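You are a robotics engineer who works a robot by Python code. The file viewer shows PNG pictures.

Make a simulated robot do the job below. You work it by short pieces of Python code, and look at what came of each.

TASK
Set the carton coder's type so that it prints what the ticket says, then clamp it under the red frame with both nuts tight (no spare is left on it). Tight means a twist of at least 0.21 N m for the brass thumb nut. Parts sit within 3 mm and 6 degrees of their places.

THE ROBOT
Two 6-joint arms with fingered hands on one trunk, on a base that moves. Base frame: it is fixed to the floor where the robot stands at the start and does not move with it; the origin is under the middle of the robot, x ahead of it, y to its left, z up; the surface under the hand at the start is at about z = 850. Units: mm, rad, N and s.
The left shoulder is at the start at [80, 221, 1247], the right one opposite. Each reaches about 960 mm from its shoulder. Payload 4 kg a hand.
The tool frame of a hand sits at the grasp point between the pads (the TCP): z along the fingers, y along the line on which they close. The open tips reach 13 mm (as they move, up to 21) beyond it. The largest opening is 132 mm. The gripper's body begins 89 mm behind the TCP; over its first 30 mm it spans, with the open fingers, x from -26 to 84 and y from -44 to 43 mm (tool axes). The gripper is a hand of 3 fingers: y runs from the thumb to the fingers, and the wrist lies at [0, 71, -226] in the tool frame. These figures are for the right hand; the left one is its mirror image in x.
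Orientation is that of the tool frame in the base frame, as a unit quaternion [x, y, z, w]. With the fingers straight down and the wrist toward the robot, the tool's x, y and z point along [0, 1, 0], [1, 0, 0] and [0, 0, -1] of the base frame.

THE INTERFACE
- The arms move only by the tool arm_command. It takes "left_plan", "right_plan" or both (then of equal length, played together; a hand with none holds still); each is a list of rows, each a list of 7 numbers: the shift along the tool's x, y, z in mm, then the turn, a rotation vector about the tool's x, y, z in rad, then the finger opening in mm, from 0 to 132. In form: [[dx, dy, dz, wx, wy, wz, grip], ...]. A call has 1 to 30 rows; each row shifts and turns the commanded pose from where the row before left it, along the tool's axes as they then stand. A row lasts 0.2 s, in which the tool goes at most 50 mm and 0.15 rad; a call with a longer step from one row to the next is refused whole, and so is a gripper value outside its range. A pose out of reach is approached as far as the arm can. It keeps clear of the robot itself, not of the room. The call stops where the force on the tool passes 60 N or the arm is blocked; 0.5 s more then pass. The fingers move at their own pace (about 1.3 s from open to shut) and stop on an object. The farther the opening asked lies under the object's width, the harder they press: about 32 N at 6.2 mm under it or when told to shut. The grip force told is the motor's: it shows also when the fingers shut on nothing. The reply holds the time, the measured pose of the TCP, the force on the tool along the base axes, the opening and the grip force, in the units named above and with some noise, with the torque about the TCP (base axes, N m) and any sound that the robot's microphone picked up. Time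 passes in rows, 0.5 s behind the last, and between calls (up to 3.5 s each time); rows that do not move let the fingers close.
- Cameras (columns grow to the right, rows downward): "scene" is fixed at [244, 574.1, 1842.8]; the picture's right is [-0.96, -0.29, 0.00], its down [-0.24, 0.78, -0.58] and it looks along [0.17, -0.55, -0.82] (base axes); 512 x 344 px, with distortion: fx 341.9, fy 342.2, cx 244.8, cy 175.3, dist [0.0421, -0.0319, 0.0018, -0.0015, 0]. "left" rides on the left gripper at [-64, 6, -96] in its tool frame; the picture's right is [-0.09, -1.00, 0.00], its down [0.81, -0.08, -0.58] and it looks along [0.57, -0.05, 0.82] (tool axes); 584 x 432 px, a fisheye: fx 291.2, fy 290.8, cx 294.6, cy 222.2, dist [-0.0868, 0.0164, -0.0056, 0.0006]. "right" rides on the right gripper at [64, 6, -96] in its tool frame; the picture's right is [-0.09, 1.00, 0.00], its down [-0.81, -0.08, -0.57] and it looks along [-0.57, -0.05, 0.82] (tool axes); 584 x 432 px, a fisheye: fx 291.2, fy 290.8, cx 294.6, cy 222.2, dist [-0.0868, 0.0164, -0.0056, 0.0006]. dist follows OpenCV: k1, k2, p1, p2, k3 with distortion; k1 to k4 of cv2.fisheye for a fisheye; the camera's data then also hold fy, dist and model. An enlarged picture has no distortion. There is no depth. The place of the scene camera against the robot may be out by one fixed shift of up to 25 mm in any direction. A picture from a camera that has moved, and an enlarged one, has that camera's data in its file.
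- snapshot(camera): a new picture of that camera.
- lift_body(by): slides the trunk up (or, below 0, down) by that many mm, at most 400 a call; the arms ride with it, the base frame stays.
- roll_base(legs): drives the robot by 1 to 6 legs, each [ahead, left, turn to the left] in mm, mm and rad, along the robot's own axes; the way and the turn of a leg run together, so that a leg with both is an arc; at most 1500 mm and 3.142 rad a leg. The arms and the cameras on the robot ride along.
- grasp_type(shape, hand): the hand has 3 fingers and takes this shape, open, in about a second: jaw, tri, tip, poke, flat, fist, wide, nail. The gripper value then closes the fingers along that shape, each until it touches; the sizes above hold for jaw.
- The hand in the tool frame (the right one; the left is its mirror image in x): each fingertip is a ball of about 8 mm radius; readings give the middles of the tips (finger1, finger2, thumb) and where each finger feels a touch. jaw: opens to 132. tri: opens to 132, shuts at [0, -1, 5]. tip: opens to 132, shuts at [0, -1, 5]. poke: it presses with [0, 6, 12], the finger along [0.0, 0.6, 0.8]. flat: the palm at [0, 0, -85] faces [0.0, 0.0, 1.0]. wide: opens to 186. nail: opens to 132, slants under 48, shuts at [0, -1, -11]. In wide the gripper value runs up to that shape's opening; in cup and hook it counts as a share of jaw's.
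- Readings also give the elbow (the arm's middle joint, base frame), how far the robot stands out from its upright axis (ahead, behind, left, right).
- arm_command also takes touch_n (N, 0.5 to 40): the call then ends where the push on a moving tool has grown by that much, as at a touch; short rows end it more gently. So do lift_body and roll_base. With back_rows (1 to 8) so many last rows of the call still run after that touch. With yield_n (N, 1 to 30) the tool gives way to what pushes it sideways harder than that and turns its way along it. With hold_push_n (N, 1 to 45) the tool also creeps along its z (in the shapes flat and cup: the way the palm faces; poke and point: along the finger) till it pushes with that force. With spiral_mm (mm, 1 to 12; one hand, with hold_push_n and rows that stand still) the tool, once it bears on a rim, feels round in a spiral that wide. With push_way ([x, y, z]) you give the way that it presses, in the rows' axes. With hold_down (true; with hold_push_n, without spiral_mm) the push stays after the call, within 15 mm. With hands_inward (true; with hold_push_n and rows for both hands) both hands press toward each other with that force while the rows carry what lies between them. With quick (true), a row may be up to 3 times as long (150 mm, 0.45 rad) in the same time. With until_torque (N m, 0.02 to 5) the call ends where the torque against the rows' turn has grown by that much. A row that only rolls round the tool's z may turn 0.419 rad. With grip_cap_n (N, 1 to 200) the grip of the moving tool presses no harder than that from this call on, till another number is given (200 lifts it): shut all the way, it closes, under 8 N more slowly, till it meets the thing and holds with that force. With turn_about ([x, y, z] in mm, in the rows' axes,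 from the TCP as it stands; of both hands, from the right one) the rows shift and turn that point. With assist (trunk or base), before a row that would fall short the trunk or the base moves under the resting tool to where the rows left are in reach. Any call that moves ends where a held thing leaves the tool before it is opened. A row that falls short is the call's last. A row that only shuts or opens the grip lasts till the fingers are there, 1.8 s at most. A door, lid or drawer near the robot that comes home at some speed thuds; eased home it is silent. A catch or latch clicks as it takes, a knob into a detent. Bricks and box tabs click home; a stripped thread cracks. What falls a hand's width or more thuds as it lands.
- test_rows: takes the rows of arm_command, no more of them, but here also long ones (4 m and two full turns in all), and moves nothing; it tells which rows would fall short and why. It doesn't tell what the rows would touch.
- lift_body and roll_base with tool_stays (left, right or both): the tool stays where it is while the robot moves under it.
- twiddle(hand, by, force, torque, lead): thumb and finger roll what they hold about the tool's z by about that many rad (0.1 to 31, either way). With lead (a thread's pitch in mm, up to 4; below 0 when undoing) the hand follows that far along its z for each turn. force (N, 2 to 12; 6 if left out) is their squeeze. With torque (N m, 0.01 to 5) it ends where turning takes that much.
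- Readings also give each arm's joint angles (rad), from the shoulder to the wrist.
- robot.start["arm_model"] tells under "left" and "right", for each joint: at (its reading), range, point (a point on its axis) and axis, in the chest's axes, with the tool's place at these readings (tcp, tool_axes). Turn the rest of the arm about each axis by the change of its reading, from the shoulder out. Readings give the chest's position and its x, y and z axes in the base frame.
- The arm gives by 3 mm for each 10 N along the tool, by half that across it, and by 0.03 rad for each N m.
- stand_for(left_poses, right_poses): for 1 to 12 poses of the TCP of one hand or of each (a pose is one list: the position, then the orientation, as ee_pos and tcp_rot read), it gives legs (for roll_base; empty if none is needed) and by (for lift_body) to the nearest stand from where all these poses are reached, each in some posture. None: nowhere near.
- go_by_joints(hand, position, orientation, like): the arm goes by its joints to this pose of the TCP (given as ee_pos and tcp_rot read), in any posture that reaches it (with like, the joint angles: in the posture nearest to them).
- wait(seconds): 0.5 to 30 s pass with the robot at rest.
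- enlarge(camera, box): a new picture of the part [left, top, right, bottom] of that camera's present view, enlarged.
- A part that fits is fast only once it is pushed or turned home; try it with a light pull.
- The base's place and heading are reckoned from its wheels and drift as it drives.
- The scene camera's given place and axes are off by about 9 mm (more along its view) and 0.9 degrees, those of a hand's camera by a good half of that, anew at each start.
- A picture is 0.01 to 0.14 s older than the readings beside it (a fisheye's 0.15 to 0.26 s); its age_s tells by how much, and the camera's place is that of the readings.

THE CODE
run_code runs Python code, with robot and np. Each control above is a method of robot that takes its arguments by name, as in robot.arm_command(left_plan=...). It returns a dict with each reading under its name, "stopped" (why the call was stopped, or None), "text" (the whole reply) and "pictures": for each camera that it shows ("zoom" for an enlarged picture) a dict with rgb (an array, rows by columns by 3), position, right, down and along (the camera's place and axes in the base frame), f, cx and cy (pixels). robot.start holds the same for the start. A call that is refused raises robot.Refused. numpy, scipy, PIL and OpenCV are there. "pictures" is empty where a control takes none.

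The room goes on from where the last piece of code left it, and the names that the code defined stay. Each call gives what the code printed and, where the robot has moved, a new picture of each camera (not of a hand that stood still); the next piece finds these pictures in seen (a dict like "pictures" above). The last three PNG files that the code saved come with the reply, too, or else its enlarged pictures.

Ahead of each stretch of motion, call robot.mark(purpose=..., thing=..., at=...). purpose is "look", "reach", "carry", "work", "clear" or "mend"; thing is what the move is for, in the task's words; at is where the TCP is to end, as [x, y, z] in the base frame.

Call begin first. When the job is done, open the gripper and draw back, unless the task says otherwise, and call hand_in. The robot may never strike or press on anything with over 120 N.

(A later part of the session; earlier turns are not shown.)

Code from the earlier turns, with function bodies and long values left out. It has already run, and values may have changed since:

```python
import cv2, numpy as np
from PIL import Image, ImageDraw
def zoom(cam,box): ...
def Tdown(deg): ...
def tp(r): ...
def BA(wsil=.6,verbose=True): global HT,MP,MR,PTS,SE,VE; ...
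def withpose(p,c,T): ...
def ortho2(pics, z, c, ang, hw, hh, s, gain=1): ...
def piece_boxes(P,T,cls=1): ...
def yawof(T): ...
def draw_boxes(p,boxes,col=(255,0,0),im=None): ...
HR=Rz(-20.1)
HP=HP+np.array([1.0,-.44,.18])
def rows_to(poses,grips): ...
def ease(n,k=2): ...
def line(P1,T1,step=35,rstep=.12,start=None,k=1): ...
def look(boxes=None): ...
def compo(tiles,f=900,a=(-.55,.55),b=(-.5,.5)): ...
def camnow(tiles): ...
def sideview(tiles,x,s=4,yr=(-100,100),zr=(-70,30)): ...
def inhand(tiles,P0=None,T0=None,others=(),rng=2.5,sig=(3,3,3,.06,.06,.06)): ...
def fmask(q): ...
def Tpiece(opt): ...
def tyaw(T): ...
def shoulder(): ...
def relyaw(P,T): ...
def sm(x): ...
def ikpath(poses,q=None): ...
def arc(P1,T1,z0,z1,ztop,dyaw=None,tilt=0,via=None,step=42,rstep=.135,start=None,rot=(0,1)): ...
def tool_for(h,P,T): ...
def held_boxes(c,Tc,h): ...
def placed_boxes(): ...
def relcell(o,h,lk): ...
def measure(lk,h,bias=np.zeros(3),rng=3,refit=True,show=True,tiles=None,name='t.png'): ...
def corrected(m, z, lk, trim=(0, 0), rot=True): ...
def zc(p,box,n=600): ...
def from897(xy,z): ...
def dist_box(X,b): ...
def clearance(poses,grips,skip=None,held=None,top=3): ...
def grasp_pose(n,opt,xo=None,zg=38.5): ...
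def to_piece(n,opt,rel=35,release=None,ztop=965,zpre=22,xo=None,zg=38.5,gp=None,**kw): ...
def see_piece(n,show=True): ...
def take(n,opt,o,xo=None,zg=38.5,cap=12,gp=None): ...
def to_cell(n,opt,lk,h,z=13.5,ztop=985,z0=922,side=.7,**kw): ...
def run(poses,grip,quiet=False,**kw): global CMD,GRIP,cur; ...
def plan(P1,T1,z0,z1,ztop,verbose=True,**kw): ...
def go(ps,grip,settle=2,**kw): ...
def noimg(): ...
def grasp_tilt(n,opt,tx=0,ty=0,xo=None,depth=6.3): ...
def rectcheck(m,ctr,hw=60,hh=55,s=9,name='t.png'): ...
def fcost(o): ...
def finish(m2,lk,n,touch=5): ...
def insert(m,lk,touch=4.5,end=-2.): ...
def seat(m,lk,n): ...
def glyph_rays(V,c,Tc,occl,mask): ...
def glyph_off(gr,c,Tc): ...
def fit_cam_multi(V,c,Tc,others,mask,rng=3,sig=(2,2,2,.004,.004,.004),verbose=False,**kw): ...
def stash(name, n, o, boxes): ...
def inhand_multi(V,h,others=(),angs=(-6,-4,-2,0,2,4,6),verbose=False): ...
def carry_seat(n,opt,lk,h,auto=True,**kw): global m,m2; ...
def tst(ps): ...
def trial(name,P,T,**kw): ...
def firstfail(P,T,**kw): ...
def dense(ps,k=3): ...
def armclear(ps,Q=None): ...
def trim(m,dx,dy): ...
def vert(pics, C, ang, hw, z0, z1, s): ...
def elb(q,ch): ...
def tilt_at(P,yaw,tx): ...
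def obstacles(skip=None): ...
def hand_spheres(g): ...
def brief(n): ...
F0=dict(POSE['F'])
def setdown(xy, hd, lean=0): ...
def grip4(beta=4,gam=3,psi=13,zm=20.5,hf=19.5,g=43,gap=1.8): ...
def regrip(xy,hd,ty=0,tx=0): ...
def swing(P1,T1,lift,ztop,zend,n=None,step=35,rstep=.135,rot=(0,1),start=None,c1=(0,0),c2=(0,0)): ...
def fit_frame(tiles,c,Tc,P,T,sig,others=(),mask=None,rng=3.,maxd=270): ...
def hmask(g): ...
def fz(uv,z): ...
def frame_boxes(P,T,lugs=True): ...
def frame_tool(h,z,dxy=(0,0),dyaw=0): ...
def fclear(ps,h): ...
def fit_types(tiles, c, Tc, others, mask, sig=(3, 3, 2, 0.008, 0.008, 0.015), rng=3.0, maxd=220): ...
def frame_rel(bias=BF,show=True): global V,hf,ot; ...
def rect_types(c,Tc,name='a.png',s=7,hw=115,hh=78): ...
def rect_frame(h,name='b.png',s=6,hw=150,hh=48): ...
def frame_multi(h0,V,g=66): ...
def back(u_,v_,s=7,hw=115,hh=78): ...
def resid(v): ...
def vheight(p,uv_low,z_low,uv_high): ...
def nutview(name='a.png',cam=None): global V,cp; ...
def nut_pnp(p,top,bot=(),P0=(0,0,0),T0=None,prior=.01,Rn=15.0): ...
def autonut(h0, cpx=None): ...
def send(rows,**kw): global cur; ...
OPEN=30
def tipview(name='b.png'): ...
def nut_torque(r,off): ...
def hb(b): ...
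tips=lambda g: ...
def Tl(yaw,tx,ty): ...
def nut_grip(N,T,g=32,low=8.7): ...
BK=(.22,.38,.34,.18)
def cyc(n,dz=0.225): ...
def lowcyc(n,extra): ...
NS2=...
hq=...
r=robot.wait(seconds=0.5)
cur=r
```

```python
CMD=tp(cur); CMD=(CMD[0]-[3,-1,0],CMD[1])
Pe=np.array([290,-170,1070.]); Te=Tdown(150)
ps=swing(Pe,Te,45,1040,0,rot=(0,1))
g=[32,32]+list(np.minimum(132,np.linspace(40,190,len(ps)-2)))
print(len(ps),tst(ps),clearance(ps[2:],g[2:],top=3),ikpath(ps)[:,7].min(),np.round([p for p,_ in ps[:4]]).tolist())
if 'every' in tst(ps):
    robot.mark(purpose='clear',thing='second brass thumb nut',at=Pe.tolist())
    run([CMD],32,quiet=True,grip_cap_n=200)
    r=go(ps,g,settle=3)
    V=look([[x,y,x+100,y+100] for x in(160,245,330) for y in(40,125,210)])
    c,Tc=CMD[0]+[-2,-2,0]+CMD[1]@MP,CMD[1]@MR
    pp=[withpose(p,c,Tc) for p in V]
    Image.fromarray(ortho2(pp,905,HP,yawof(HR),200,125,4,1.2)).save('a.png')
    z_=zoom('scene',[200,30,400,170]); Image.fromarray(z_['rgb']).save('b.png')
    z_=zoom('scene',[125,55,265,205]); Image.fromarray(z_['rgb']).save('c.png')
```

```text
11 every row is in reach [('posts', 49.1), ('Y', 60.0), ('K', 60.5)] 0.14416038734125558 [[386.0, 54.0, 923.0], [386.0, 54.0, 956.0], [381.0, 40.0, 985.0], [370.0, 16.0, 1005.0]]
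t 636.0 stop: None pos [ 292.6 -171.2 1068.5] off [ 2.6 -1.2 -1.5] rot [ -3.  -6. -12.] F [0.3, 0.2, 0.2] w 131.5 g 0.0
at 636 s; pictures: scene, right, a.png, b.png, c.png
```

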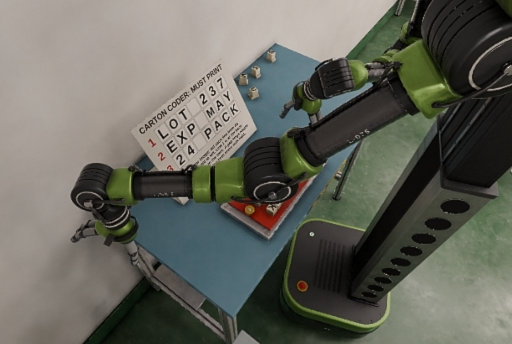

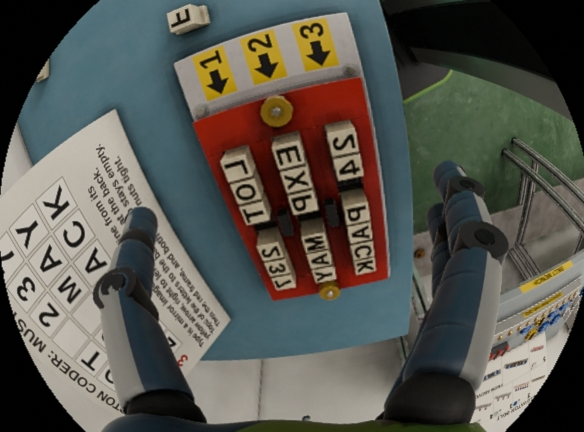

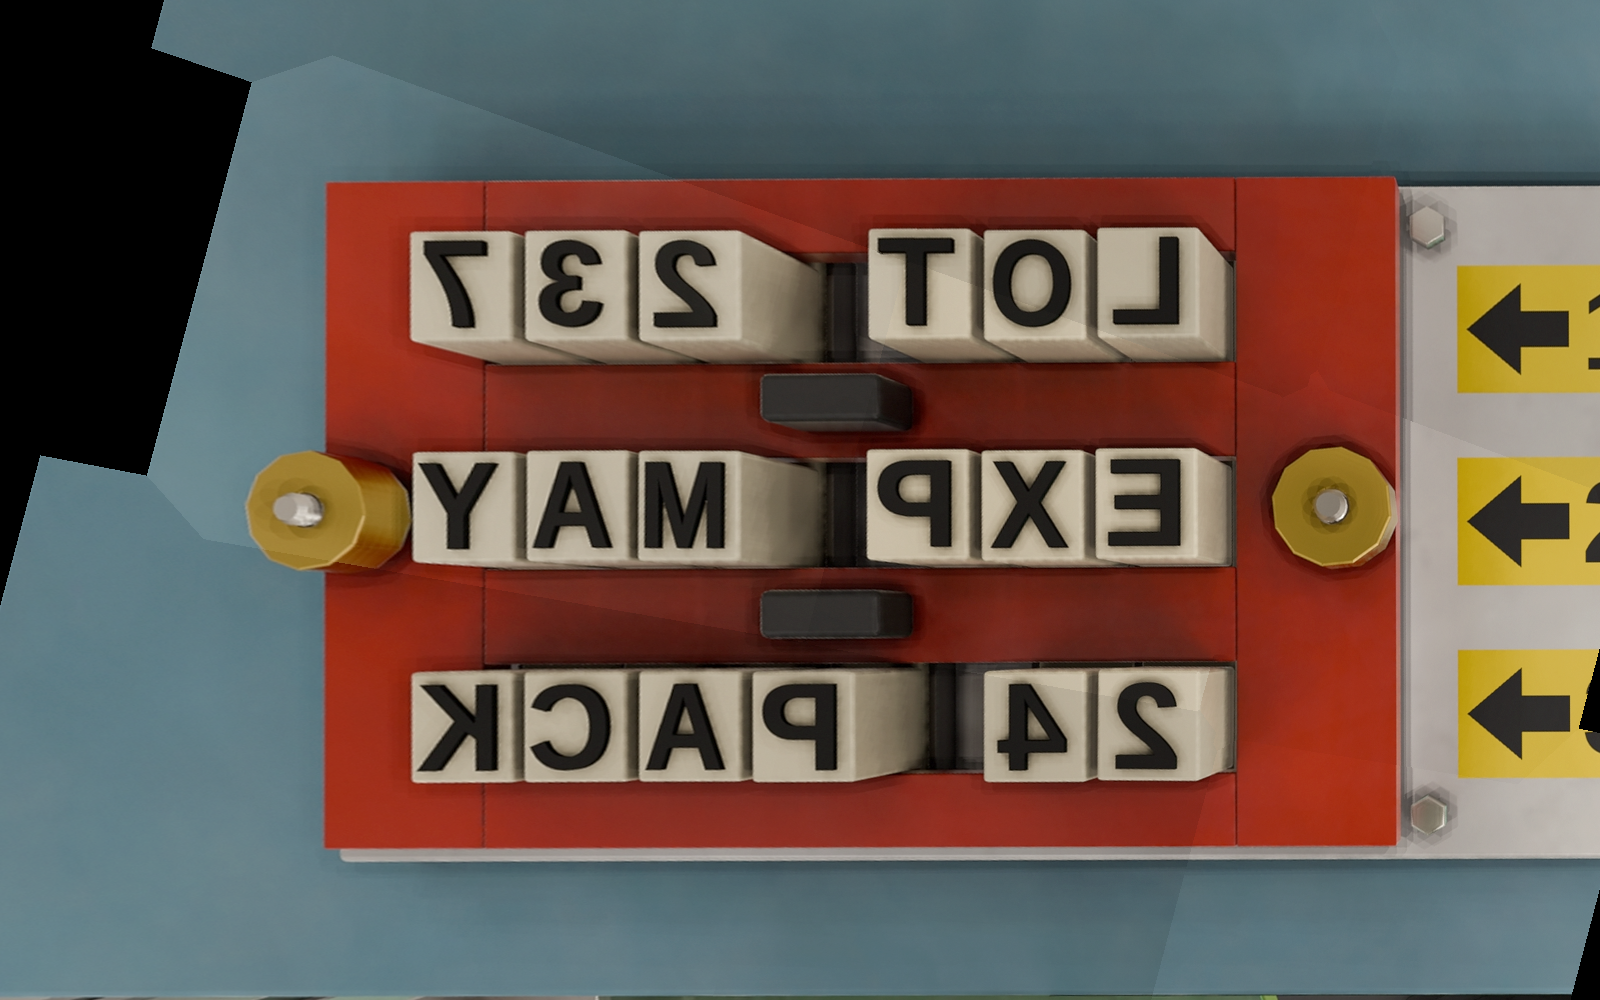

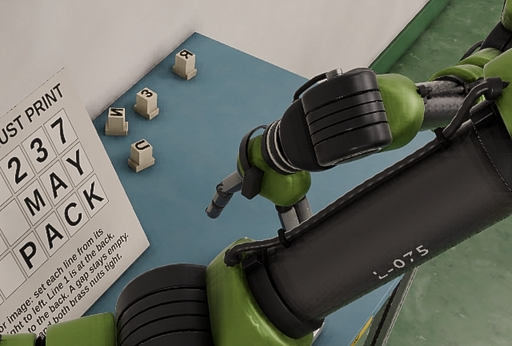

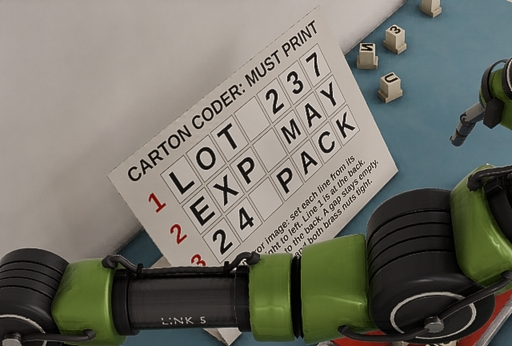

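```python
zF=withpose(zoom('right',[150,0,230,70]),c,Tc)
Image.fromarray(draw_boxes(zF,piece_boxes(F0['P'],F0['T']),(0,255,0))).save('a.png')
Image.fromarray(zoom('scene',[232,192,272,228])['rgb']).save('b.png')
Image.fromarray(np.array(Image.fromarray(ortho2(pp,910,HP,yawof(HR),110,80,4,1.2)).transpose(Image.FLIP_LEFT_RIGHT))).save('c.png')
```

```text
at 636 s; pictures: a.png, b.png, c.png
```

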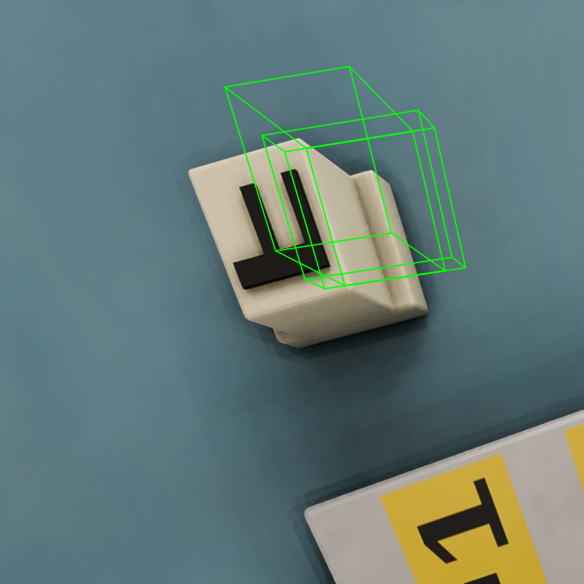

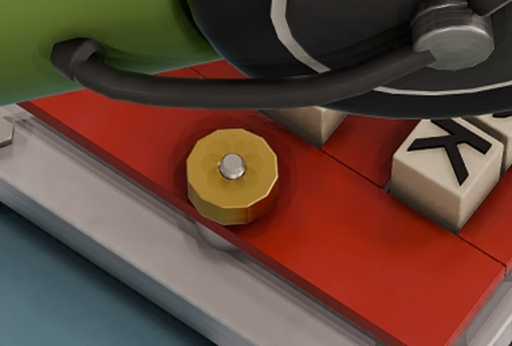

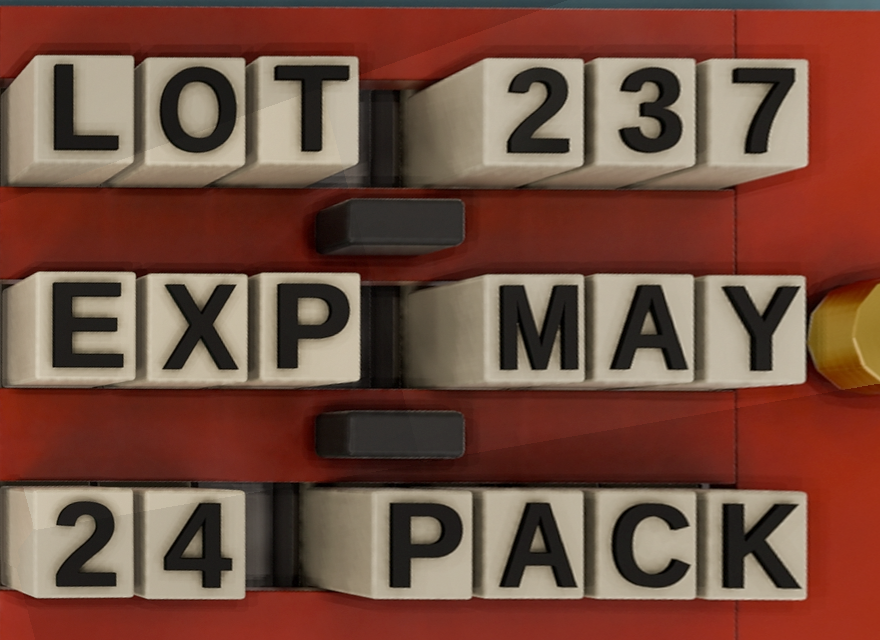

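Request:
hand_in()

```text
Handed in.
```

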